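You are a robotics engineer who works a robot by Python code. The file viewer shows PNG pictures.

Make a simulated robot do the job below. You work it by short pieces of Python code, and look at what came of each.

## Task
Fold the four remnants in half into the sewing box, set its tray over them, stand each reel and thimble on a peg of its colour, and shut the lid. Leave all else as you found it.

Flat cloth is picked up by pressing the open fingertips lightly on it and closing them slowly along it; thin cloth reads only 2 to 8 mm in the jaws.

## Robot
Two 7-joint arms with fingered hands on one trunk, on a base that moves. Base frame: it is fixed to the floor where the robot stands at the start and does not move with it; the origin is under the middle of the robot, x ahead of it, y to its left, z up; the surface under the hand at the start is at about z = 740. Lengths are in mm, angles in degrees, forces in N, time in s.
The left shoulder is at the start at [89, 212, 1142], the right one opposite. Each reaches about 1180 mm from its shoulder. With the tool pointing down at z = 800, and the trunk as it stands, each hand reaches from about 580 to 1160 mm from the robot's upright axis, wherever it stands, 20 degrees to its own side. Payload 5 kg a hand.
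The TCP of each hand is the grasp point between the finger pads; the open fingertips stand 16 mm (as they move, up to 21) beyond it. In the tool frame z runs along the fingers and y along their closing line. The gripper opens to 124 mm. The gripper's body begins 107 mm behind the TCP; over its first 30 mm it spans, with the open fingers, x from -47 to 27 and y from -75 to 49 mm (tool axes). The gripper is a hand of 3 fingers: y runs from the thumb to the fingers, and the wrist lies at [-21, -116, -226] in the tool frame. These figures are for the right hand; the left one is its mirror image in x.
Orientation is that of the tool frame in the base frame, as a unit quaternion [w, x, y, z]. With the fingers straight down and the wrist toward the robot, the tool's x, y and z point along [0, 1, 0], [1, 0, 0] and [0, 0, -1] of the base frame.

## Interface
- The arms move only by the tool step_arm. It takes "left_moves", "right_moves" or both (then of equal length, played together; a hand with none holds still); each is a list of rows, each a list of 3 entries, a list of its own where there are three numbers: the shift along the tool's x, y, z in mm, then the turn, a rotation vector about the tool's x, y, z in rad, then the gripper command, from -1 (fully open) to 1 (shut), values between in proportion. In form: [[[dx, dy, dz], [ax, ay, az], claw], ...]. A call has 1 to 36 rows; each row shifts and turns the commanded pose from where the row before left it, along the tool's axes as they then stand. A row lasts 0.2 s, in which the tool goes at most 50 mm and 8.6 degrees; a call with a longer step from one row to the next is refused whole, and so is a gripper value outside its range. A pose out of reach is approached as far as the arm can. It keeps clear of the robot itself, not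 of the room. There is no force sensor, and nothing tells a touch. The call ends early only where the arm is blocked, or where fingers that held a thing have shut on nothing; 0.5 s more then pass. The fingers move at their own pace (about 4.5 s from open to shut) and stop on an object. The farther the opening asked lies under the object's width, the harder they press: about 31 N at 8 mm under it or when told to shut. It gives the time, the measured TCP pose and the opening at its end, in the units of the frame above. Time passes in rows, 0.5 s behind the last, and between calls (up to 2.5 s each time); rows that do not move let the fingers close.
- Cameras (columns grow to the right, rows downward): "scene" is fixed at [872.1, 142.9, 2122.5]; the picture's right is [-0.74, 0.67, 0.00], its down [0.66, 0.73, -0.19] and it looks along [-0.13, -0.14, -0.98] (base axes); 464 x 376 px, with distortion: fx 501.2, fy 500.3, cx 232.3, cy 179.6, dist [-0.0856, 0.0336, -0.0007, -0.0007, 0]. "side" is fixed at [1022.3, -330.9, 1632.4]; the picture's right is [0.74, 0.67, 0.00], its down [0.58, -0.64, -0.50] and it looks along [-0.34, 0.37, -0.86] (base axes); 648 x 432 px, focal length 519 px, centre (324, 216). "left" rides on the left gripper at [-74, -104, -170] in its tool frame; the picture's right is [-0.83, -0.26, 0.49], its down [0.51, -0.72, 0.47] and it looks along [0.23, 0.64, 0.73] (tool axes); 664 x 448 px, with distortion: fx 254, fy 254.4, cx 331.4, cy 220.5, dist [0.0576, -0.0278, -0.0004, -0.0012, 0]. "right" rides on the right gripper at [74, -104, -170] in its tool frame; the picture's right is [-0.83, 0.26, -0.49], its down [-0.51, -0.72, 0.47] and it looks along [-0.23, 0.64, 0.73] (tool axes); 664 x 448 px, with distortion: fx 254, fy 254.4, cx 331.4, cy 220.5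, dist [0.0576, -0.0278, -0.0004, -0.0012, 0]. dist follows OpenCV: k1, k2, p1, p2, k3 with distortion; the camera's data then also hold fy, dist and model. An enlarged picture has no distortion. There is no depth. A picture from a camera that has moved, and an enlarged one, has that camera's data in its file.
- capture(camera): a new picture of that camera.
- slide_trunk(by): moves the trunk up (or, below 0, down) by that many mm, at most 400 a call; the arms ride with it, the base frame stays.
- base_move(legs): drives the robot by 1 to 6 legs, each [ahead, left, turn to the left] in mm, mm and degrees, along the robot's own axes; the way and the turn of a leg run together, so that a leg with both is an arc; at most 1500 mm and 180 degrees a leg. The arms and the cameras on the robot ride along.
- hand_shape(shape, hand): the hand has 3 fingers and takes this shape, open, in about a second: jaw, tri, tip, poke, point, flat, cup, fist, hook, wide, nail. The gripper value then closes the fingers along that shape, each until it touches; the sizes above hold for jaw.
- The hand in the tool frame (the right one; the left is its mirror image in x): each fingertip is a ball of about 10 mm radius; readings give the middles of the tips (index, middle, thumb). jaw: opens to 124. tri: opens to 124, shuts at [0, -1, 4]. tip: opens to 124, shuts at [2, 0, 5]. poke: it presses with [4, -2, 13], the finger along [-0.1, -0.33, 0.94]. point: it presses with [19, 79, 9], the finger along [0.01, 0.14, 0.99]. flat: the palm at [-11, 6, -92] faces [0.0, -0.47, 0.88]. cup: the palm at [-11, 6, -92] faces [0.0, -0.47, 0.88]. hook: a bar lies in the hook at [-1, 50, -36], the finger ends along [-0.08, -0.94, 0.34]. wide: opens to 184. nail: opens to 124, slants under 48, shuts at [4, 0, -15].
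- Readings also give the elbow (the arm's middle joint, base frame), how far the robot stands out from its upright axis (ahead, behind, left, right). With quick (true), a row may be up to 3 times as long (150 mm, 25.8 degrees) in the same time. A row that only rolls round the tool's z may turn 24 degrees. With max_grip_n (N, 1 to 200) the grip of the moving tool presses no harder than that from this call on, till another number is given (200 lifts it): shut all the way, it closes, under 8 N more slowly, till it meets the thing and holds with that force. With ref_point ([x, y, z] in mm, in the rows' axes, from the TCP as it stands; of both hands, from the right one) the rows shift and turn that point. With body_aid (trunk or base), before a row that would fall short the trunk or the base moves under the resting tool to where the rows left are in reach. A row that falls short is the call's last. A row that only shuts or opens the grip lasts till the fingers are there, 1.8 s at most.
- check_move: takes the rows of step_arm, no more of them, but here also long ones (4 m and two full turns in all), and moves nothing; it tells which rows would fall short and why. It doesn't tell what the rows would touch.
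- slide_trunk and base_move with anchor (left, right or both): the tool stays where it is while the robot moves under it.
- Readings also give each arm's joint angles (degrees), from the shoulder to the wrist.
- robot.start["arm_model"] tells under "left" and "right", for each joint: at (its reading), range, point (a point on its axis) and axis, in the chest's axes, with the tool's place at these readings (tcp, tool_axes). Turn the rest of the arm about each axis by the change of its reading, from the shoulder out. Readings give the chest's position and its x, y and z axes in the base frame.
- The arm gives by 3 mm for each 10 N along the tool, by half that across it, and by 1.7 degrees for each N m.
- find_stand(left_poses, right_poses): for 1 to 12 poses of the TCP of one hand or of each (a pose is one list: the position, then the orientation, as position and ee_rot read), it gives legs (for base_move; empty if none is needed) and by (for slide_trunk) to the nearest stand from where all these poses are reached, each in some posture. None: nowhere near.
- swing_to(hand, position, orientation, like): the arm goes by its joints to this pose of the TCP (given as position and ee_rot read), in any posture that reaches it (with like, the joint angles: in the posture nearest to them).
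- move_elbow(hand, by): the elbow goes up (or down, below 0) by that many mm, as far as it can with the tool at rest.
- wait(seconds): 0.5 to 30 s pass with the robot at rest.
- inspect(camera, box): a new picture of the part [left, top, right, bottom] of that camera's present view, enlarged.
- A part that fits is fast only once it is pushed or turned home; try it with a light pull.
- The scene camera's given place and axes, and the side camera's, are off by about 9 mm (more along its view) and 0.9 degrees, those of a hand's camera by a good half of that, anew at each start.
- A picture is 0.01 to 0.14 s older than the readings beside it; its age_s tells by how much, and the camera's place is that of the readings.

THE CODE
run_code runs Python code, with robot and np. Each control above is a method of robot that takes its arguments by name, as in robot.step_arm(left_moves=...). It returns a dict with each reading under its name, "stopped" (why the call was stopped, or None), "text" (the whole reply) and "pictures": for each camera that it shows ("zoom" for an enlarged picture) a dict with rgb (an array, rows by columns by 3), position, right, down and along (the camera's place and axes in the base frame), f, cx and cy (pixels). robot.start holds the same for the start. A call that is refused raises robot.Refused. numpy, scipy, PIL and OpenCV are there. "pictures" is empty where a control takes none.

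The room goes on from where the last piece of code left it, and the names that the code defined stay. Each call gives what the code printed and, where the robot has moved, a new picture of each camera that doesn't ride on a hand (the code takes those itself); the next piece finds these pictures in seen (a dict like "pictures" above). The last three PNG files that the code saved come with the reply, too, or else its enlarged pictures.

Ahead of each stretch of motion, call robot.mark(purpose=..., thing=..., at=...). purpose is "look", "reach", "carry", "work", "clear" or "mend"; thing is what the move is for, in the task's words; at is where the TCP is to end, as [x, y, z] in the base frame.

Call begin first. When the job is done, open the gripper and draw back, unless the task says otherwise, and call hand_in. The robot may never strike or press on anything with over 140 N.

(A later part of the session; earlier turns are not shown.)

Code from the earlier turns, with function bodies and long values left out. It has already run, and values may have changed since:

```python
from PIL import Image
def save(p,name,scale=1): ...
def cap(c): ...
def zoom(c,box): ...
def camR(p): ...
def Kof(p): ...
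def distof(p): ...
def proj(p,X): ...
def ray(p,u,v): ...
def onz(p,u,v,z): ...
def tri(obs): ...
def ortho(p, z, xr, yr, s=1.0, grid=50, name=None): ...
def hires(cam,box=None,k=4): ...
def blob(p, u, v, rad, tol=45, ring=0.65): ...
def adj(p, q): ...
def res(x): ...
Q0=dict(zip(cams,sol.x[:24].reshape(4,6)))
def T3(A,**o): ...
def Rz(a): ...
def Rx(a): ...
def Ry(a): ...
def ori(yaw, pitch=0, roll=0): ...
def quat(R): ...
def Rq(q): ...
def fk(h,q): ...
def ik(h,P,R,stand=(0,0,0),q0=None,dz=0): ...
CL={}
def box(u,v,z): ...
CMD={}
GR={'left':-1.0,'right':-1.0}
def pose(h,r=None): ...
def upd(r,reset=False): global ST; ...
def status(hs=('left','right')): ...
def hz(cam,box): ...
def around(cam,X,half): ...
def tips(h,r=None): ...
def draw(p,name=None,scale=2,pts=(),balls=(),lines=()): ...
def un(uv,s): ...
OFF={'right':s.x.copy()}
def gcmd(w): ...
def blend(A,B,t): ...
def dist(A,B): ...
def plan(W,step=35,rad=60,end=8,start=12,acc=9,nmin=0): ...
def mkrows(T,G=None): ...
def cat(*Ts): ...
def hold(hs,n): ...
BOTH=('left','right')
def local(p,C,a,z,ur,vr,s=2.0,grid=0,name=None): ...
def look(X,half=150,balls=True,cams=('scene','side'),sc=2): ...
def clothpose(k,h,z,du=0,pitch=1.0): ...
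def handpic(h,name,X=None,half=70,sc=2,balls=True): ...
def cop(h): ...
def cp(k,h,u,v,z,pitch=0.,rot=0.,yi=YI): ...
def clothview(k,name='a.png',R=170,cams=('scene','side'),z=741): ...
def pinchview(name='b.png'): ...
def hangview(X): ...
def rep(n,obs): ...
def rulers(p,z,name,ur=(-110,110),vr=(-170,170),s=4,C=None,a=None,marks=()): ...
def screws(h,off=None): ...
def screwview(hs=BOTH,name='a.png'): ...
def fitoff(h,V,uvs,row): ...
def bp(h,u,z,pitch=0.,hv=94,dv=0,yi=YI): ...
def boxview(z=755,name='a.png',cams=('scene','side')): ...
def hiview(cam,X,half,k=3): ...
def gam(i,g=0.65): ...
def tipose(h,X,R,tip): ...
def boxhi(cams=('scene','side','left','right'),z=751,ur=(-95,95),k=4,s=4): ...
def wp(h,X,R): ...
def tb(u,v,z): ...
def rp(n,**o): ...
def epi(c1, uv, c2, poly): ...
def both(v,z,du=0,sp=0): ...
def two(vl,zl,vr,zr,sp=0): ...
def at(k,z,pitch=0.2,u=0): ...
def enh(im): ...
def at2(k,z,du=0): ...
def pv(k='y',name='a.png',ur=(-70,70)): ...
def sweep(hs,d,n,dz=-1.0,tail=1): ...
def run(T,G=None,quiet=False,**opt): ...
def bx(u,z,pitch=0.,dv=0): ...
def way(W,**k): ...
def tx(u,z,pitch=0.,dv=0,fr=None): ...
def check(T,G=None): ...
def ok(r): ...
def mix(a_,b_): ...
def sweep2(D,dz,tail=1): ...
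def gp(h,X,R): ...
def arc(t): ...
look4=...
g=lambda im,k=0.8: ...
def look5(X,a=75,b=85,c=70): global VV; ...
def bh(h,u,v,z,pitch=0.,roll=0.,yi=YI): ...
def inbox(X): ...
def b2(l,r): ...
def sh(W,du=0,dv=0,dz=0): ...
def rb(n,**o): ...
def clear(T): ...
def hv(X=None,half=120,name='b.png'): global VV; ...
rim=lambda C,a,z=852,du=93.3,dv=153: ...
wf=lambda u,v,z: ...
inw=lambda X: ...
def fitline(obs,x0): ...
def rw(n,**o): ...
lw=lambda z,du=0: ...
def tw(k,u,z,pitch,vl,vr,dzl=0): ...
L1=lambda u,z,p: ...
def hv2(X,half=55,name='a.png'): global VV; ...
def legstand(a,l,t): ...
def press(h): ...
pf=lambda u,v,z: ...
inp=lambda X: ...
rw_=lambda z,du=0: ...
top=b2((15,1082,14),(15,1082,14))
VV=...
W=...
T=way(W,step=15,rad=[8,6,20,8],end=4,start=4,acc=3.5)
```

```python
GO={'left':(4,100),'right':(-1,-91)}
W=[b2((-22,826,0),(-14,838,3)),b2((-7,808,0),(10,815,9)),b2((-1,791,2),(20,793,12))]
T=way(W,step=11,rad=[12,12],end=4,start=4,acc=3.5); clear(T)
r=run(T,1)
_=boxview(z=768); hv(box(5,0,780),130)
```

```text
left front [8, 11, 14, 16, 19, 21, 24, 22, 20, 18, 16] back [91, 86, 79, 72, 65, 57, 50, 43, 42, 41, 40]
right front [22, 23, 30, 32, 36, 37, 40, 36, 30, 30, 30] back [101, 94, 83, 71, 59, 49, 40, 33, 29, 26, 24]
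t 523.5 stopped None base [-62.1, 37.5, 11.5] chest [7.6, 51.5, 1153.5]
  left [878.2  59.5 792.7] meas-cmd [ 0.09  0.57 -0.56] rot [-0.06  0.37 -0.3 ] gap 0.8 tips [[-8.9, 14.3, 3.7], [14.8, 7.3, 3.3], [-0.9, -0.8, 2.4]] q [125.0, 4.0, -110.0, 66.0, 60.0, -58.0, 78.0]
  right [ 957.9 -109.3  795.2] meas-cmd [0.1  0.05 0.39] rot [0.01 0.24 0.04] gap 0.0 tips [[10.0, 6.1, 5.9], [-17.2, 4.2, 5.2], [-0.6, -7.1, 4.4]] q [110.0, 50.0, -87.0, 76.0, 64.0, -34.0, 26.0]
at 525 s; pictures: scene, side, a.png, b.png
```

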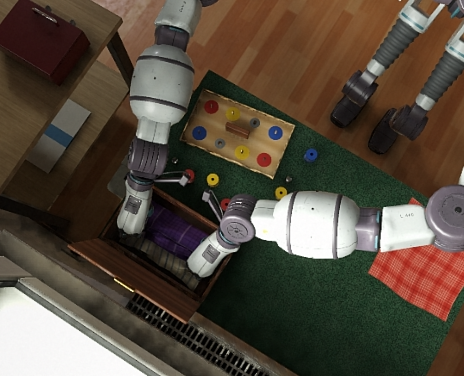

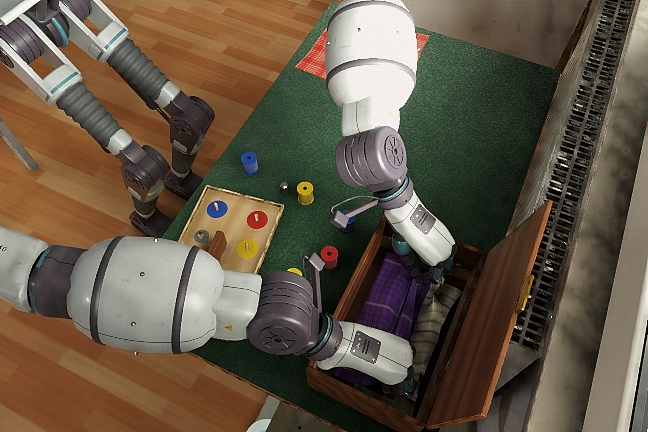

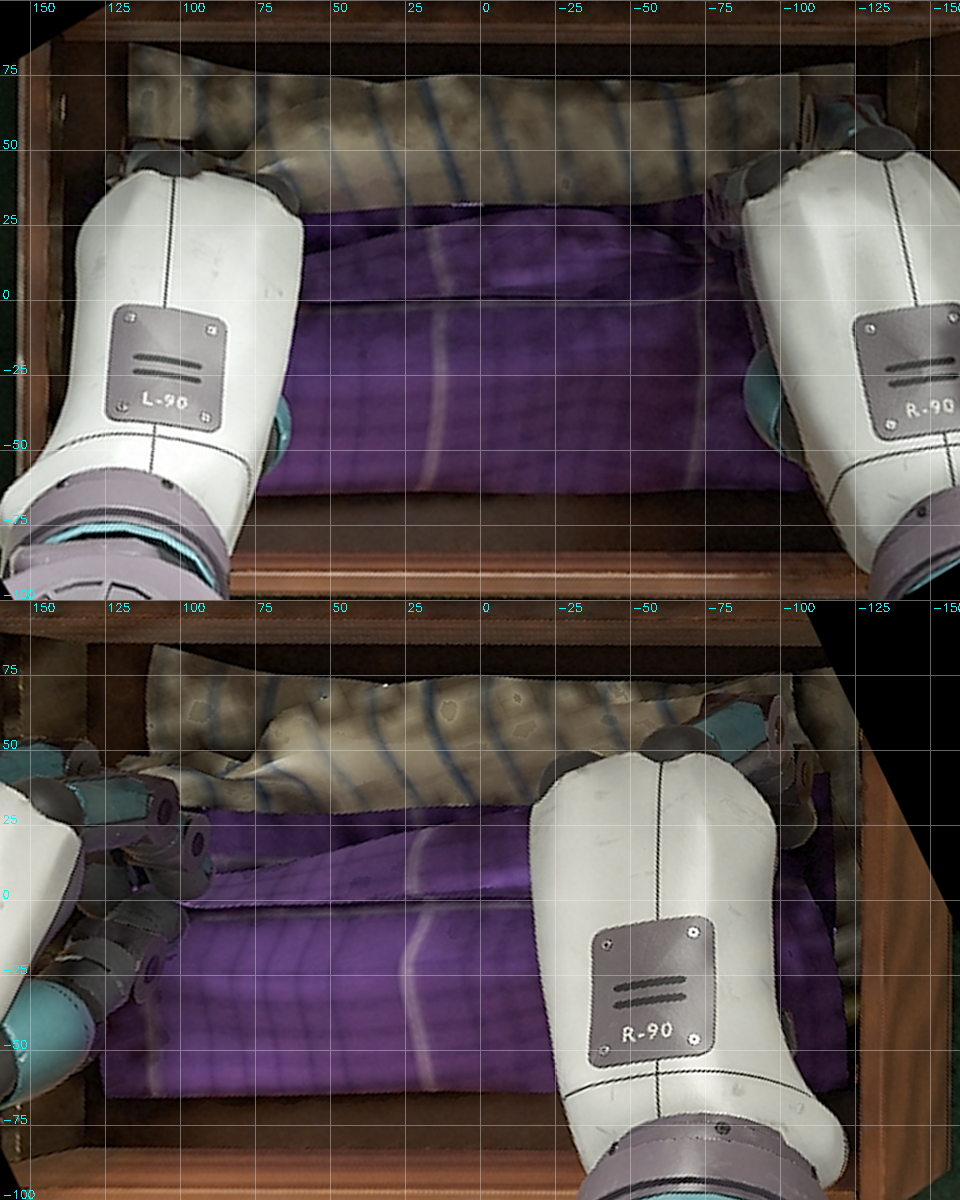

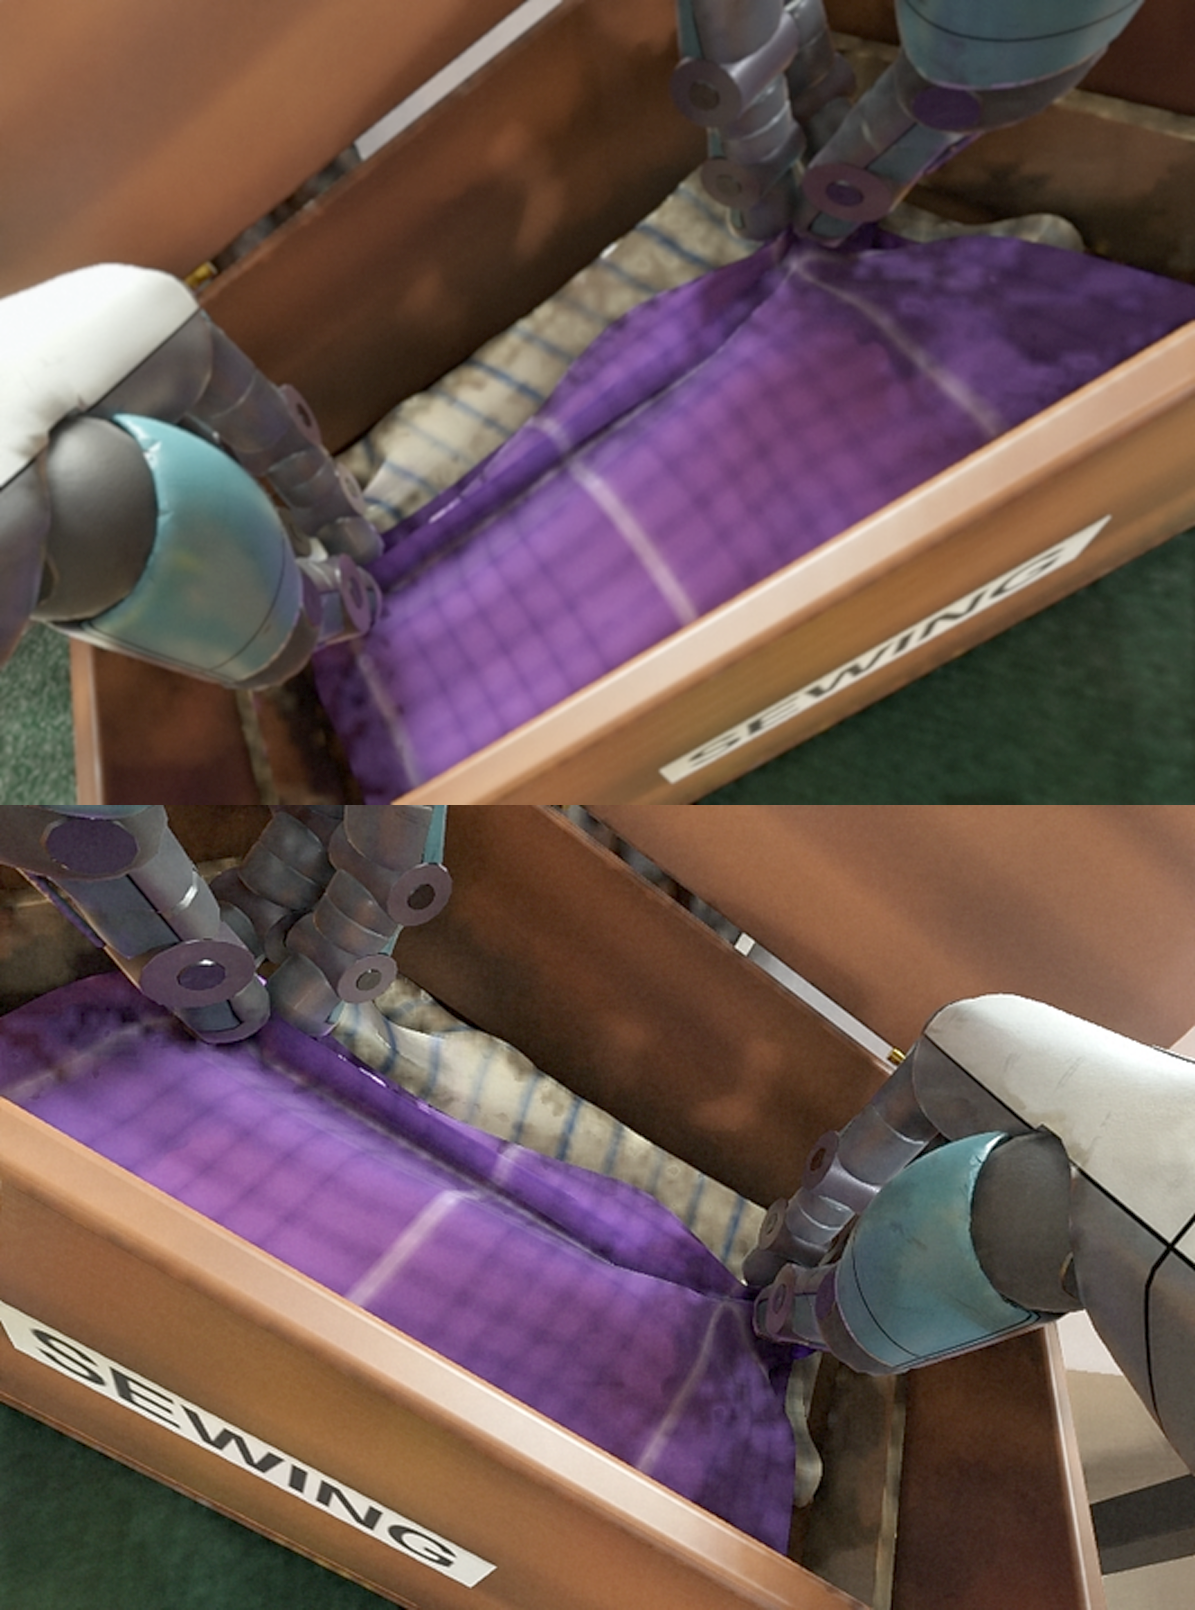

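```python
robot.mark(purpose='clear',thing='purple remnant',at=list(box(10,-91,850)))
r=run(hold(BOTH,2),{h:gcmd(18) for h in BOTH})
T=way([b2((-1,815,2),(19,815,12)),b2((-6,850,4),(8,850,10))],step=16,rad=[10],end=10,start=4,acc=4)
r=run(T,{h:gcmd(18) for h in BOTH})
_=boxview(z=768); hv(box(10,0,775),140)
```

```text
t 525.8 stopped None base [-62.1, 37.5, 11.5] chest [7.4, 51.3, 1153.5]
  left [878.   59.5 793. ] meas-cmd [-0.11  0.57 -0.26] rot [-0.06  0.37 -0.14] gap 19.2 tips [[-8.8, 19.3, 4.7], [15.6, 19.2, 5.5], [0.0, -19.7, 2.9]] q [125.0, 4.0, -110.0, 66.0, 60.0, -58.0, 78.0]
  right [ 957.9 -109.5  795.7] meas-cmd [ 0.1  -0.15  0.89] rot [0.04 0.08 0.03] gap 19.5 tips [[8.2, 17.5, 5.1], [-15.3, 19.2, 5.0], [0.1, -19.9, 3.3]] q [110.0, 50.0, -87.0, 76.0, 64.0, -34.0, 26.0]
t 527.8 stopped None base [-62.1, 37.5, 11.5] chest [7.4, 51.3, 1154.0]
  left [874.   58.1 852.2] meas-cmd [0.67 0.62 0.08] rot [ 0.16  0.35 -0.13] gap 19.0 tips [[-8.1, 17.9, 5.2], [15.6, 19.2, 5.5], [0.0, -19.7, 2.9]] q [129.0, 5.0, -109.0, 71.0, 60.0, -61.0, 79.0]
  right [ 946.8 -113.   852.4] meas-cmd [ 0.48 -0.17  0.63] rot [-0.19 -0.13  0.13] gap 19.0 tips [[8.2, 17.5, 5.1], [-15.7, 18.6, 3.7], [0.1, -19.9, 3.3]] q [114.0, 52.0, -86.0, 79.0, 67.0, -41.0, 24.0]
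at 528 s; pictures: scene, side, a.png, b.png
```

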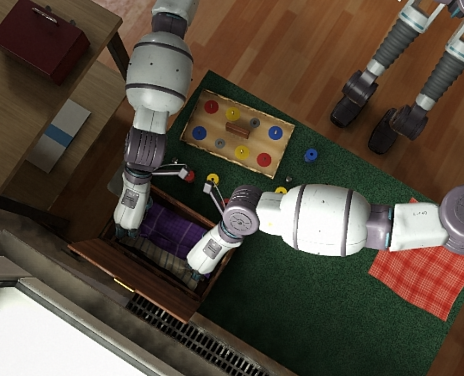

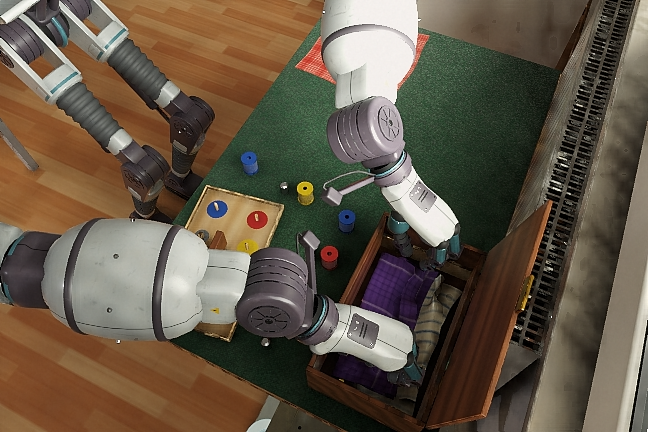

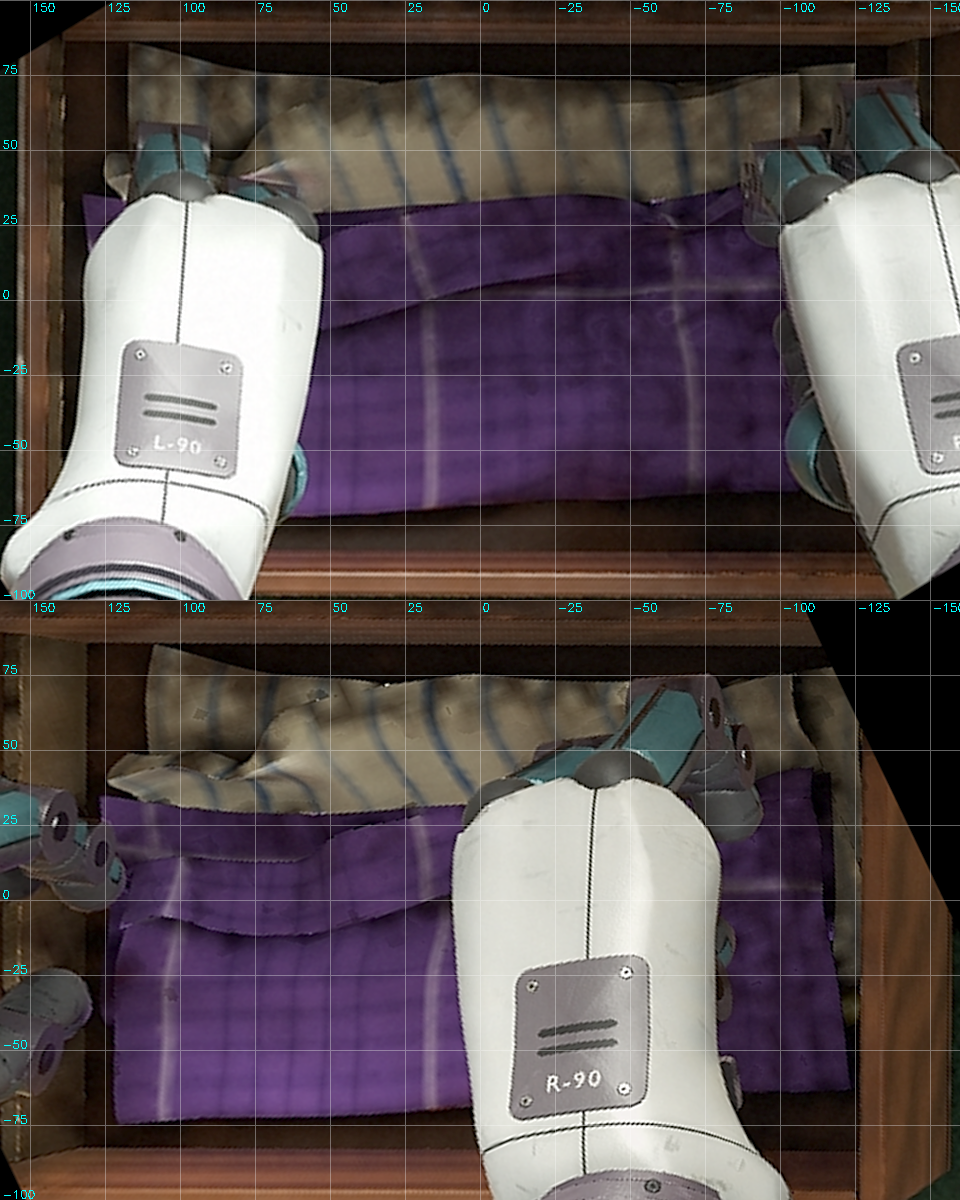

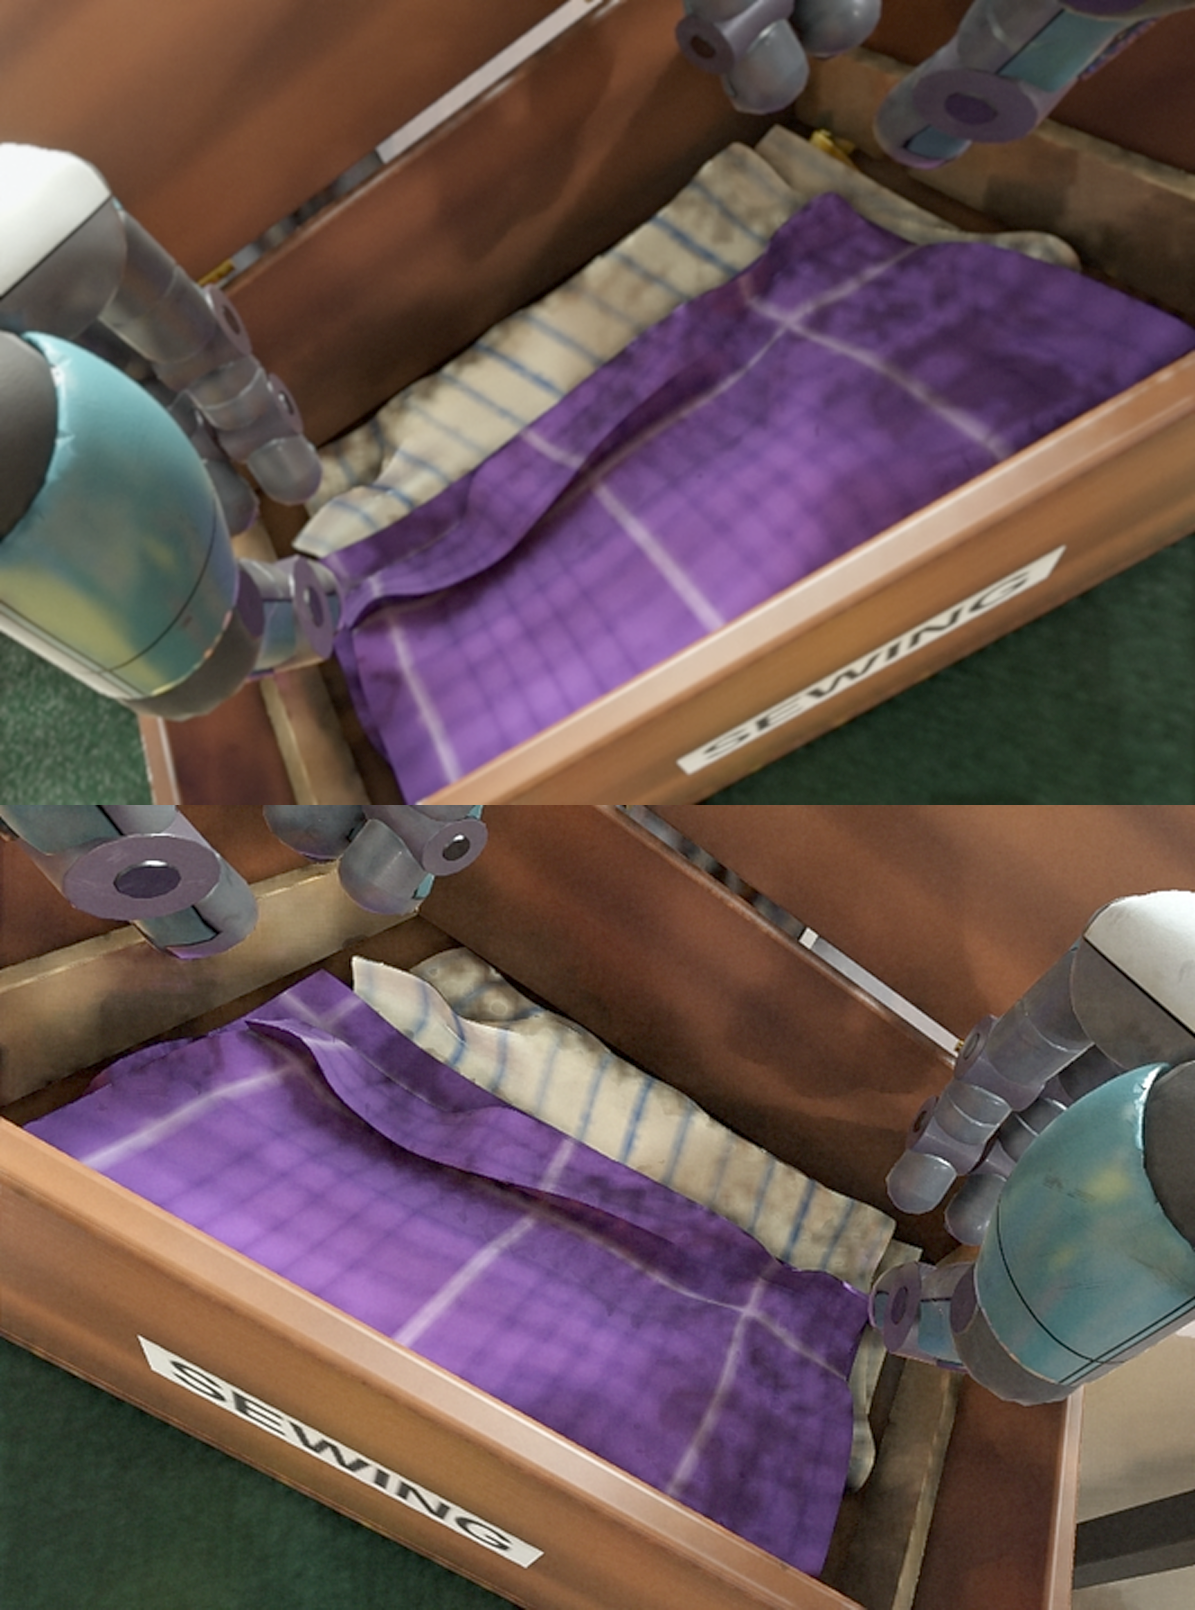

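```python
_=clothview('r','a.png')
HV={'left':98,'right':-97}; UU={'left':101,'right':101}
up=b2((-15,905,8),(-10,905,10))
W=[sh(up,-5,25,5),sh(up,-110,300,15),at2('r',85,8),at2('r',10,0)]
T1=way(W,step=38,rad=[35,100,40],end=7,start=8,acc=5)
dn=[at2('r',z) for z in (5,1.5,-1,-2.4)]
T={h:T1[h]+[d[h] for d in dn] for h in BOTH}
print([np.round(inbox(p[0]+OFF['right'])).tolist() for p in T['right']]); clear({h:T[h][:5] for h in T})
r=check(T)
```

```text
[[7.0, -89.0, 856.0], [3.0, -85.0, 865.0], [-2.0, -79.0, 879.0], [-10.0, -69.0, 896.0], [-20.0, -49.0, 909.0], [-31.0, -21.0, 912.0], [-44.0, 12.0, 913.0], [-57.0, 47.0, 914.0], [-70.0, 82.0, 916.0], [-84.0, 117.0, 917.0], [-97.0, 152.0, 917.0], [-110.0, 187.0, 916.0], [-122.0, 222.0, 912.0], [-134.0, 257.0, 907.0], [-145.0, 292.0, 900.0], [-156.0, 326.0, 891.0], [-167.0, 361.0, 883.0], [-178.0, 396.0, 874.0], [-188.0, 429.0, 866.0], [-198.0, 459.0, 859.0], [-206.0, 485.0, 852.0], [-214.0, 508.0, 843.0], [-219.0, 521.0, 826.0], [-222.0, 525.0, 808.0], [-224.0, 525.0, 793.0], [-225.0, 525.0, 781.0], [-226.0, 525.0, 773.0], [-227.0, 525.0, 768.0], [-227.0, 525.0, 763.0], [-227.0, 525.0, 759.0], [-227.0, 525.0, 757.0], [-227.0, 525.0, 755.0]]
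left front [50, 54, 99, 99, 99] back [74, 83, 99, 99, 99]
right front [66, 69, 99, 99, 99] back [56, 93, 99, 99, 99]
32 rows: every row is in reach
at 528 s; pictures: scene, side, a.png
```

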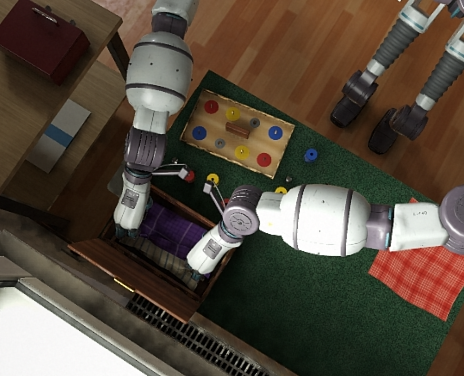

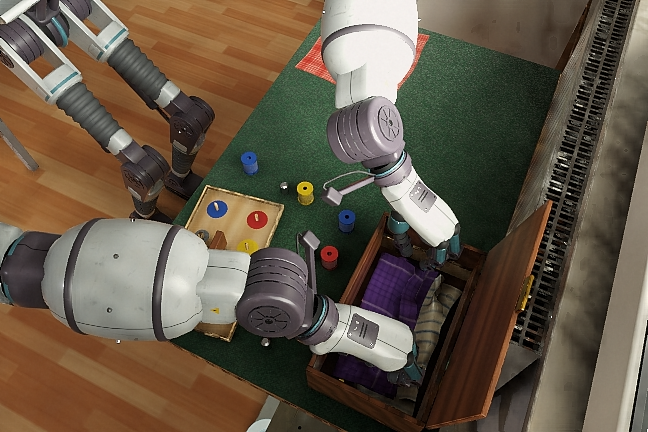

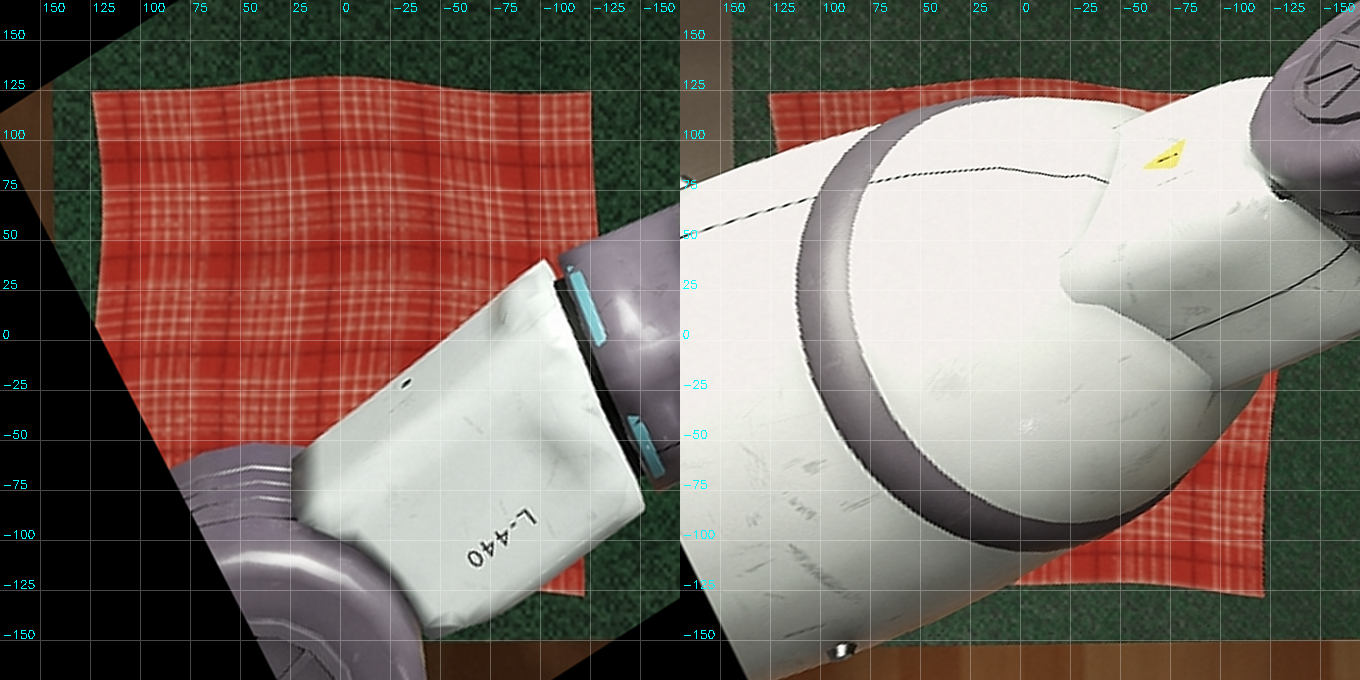

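```python
n=len(T['left'])
G={h:[GR[h]]*5+[gcmd(41)]*(n-5) for h in BOTH}
robot.mark(purpose='reach',thing='red remnant',at=list(T['right'][-1][0]))
r=run(T,G)
if not r['stopped']:
    dz={h:float(np.clip(press(h)-3.3,-2.5,2.5)) for h in BOTH}; print(dz)
    robot.mark(purpose='work',thing='red remnant',at=list(at2('r',-2.4,-19)['right'][0]))
    r=run(sweep2({'left':19,'right':19},dz,tail=3),1)
    hv(CL['r'][0]+Rz(16)@[85,0,10],130)
```

```text
t 534.6 stopped None base [-62.1, 37.5, 11.5] chest [7.0, 51.0, 1153.4]
  left [489.2 588.3 757.2] meas-cmd [ 0.21 -0.07  0.9 ] rot [-0.18  0.02  0.14] gap 40.8 tips [[-7.9, 29.5, 5.3], [14.8, 30.1, 4.9], [-0.2, -32.1, 2.8]] q [133.0, 82.0, -122.0, 118.0, 48.0, -43.0, 55.0]
  right [542.7 407.8 758.4] meas-cmd [ 0.56 -0.42  1.5 ] rot [-0.22 -0.06  0.02] gap 41.6 tips [[8.3, 30.0, 4.8], [-16.3, 30.7, 4.3], [-0.6, -30.0, 2.5]] q [109.0, 8.0, -95.0, 100.0, 38.0, -83.0, 87.0]
{'left': -2.4000000000000226, 'right': -1.7999999999999998}
t 537.1 stopped None base [-62.1, 37.5, 11.5] chest [6.5, 50.7, 1153.7]
  left [471.3 584.3 757.8] meas-cmd [ 1.02 -0.77  3.9 ] rot [-0.17 -0.14  0.14] gap 0.0 tips [[-8.3, 11.1, 3.5], [16.2, 4.9, 6.3], [-0.1, -9.2, 3.7]] q [133.0, 84.0, -122.0, 121.0, 47.0, -44.0, 55.0]
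  right [525.7 401.1 759.8] meas-cmd [ 1.18 -0.    4.7 ] rot [-0.09 -0.28  0.02] gap 0.0 tips [[8.9, 11.6, 6.5], [-15.7, 4.7, 5.3], [-0.5, -9.4, 4.2]] q [109.0, 8.0, -95.0, 103.0, 37.0, -85.0, 88.0]
at 537 s; pictures: scene, side, b.png
```

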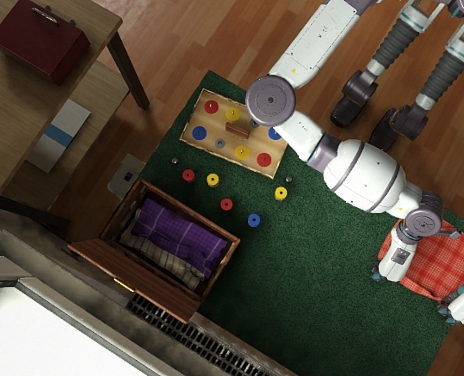

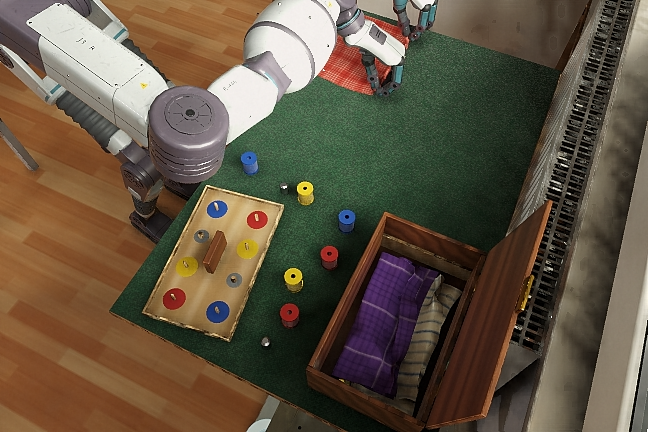

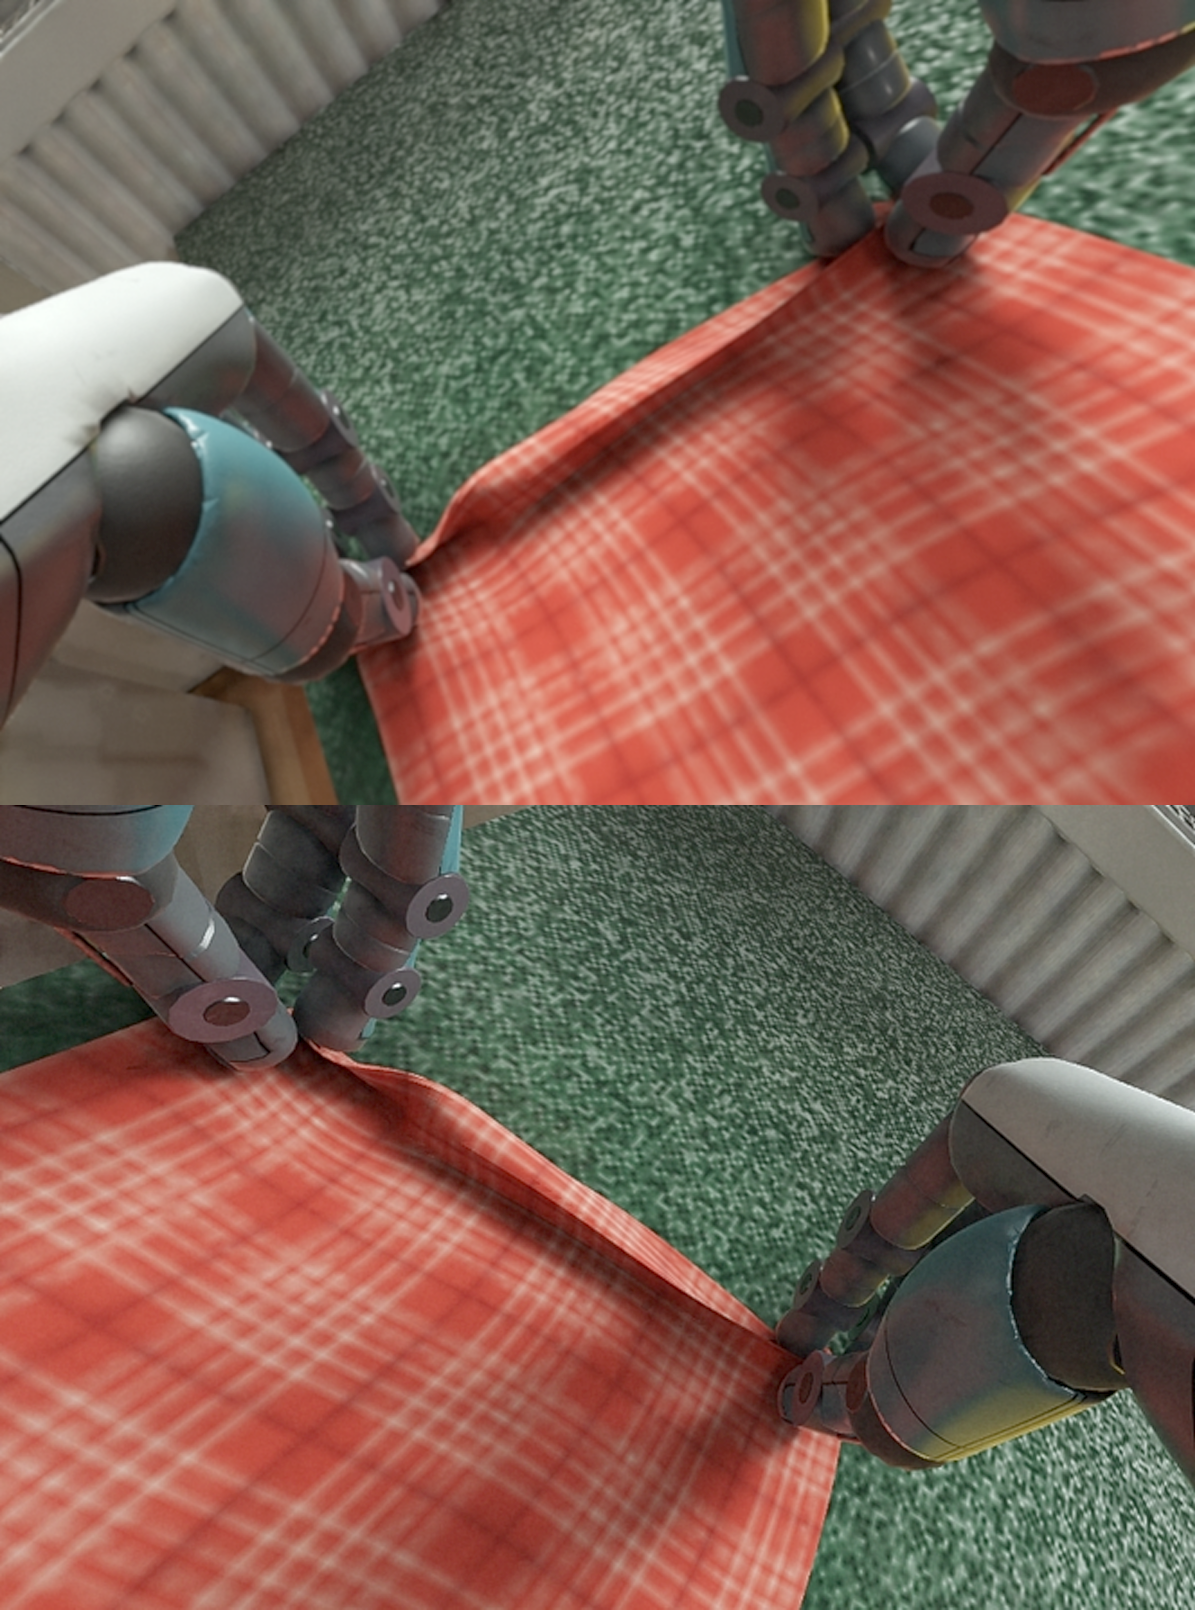

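```python
robot.mark(purpose='carry',thing='red remnant',at=list(at2('r',45,-22)['right'][0]))
T0={h:[(CMD[h][0]+[0,0,z],CMD[h][1]) for z in (1.5,2.8,3.2,3.6)] for h in BOTH}
r=run(T0,1)
T=way([at2('r',10,-19),at2('r',45,-22)],step=9,rad=[8],end=6,start=3,acc=1.5)
r=run(T,1)
hv(CL['r'][0]+Rz(16)@[78,0,45],130)
```

```text
t 538.3 stopped None base [-62.1, 37.5, 11.5] chest [6.8, 51.2, 1154.0]
  left [470.7 585.9 758.5] meas-cmd [0.42 0.83 1.  ] rot [-0.18  0.02  0.23] gap 0.0 tips [[-8.3, 11.1, 3.5], [13.9, 0.9, 5.0], [-2.2, -8.4, 4.0]] q [133.0, 84.0, -122.0, 121.0, 48.0, -44.0, 55.0]
  right [525.  400.3 759.8] meas-cmd [ 0.48 -0.8   1.1 ] rot [-0.12 -0.12  0.02] gap 0.0 tips [[10.0, 10.5, 6.2], [-16.6, -1.7, 3.1], [1.2, -4.8, 2.9]] q [109.0, 8.0, -95.0, 103.0, 38.0, -85.0, 89.0]
t 540.8 stopped None base [-62.1, 37.5, 11.5] chest [7.1, 51.3, 1154.5]
  left [468.3 582.9 803.6] meas-cmd [ 0.46  0.6  -0.1 ] rot [-0.18  0.02  0.14] gap 0.0 tips [[-6.7, 10.8, 3.1], [13.7, 0.2, 3.6], [-2.5, -6.8, 2.7]] q [135.0, 86.0, -118.0, 123.0, 53.0, -48.0, 50.0]
  right [522.1 402.1 804. ] meas-cmd [ 1.11 -0.06 -0.3 ] rot [-0.06 -0.03  0.18] gap 0.0 tips [[10.0, 10.5, 6.2], [-16.6, -1.7, 3.1], [1.2, -4.8, 2.9]] q [112.0, 8.0, -92.0, 105.0, 41.0, -87.0, 88.0]
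at 541 s; pictures: scene, side, b.png
```

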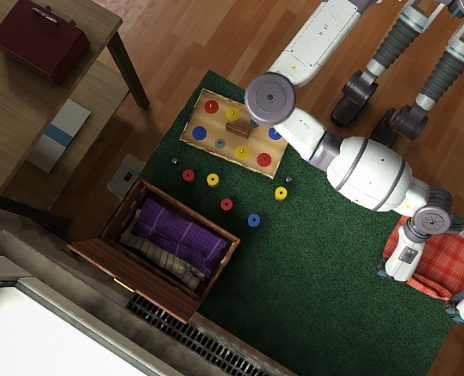

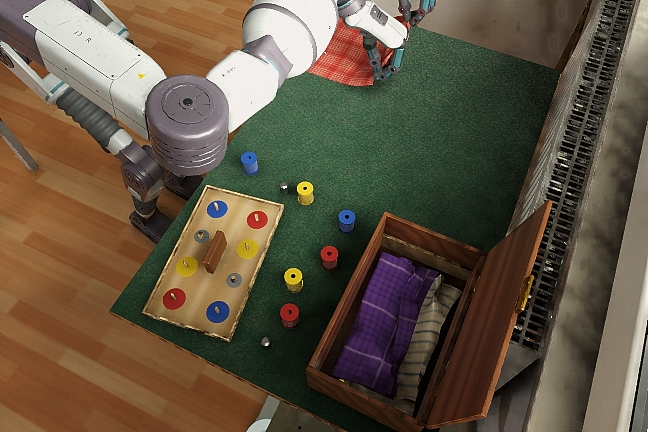

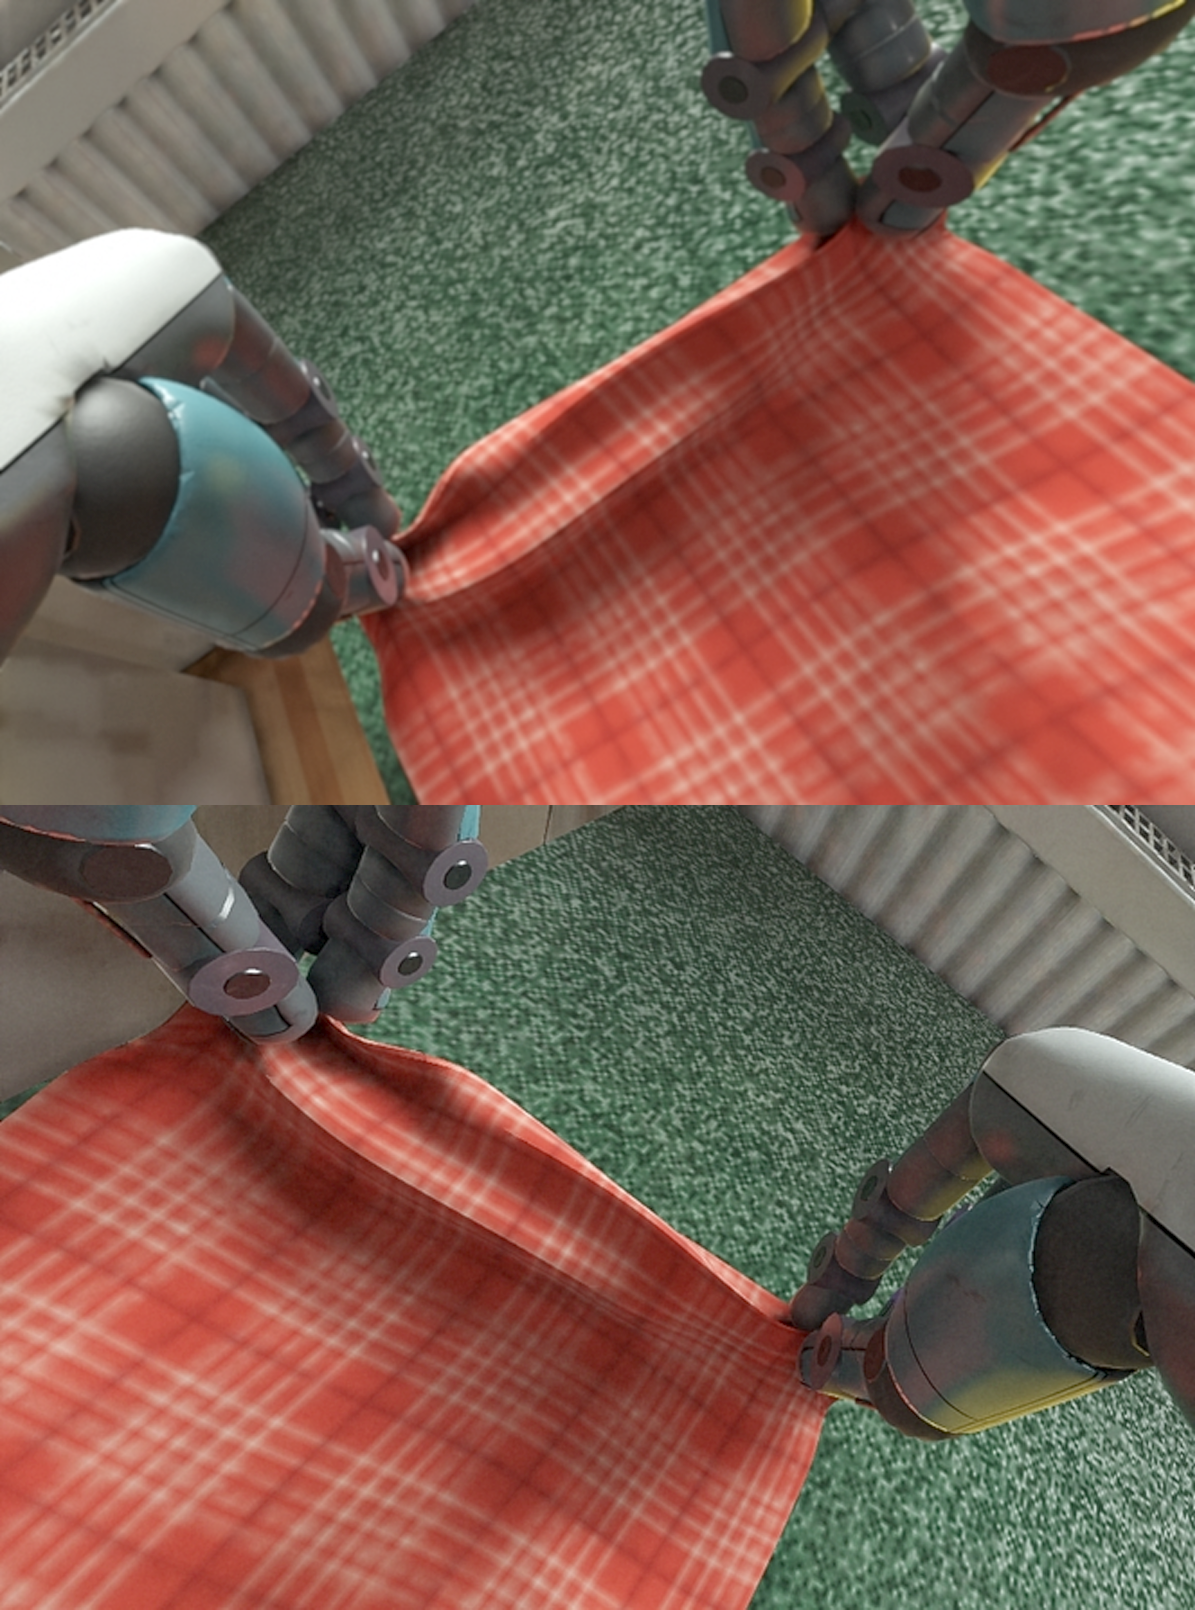

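```python
GO={'left':(0,96),'right':(0,-96)}; ROLL={'left':0,'right':0}
top=b2((10,1090,14),(10,1090,14))
W=[tw('r',75,870,3,97,-96),tw('r',85,950,8,96,-96),tw('r',140,1025,11,60,-132),sh(top,-105,370,-8),top,b2((48,1040,14),(48,1040,14)),b2((52,1005,14),(52,1005,14))]
T=way(W,step=32,rad=[40,40,50,80,50,20],end=5,start=4,acc=3.2)
print([round(inbox(p[0]+OFF['right'])[1]) for p in T['right']],[round(p[0][2]) for p in T['right']])
robot.mark(purpose='carry',thing='red remnant',at=list(W[-1]['right'][0]))
if ok(check(T)):
    r=run(T,1)
    look4(box(40,0,850),200)
```

```text
[525, 525, 526, 526, 526, 526, 526, 526, 524, 516, 505, 488, 465, 438, 410, 382, 355, 326, 298, 269, 239, 209, 179, 149, 119, 88, 58, 28, 0, -26, -50, -72, -89, -96, -96, -96, -96, -96, -96, -96, -96] [808, 814, 824, 836, 852, 870, 892, 917, 944, 971, 995, 1016, 1031, 1040, 1047, 1055, 1062, 1069, 1075, 1080, 1083, 1085, 1086, 1086, 1087, 1088, 1088, 1089, 1090, 1090, 1091, 1089, 1082, 1070, 1057, 1045, 1033, 1024, 1016, 1010, 1007]
41 rows: every row is in reach

t 551.6 stopped None base [-62.1, 37.5, 11.5] chest [7.1, 51.4, 1154.3]
  left [ 935.2   72.3 1008. ] meas-cmd [1.28 1.09 0.6 ] rot [ 0.01 -0.03 -0.22] gap 0.0 tips [[-6.7, 10.8, 3.1], [13.7, 0.2, 3.6], [-2.5, -6.8, 2.7]] q [135.0, 5.0, -102.0, 66.0, 57.0, -62.0, 73.0]
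  right [ 990.  -104.9 1007.1] meas-cmd [1.03 0.34 0.5 ] rot [ 0.11 -0.16 -0.06] gap 0.0 tips [[10.0, 10.5, 6.2], [-16.6, -1.7, 3.1], [1.2, -4.8, 2.9]] q [118.0, 48.0, -74.0, 73.0, 71.0, -50.0, 16.0]
at 552 s; pictures: scene, side, a.png, b.png, c.png
```

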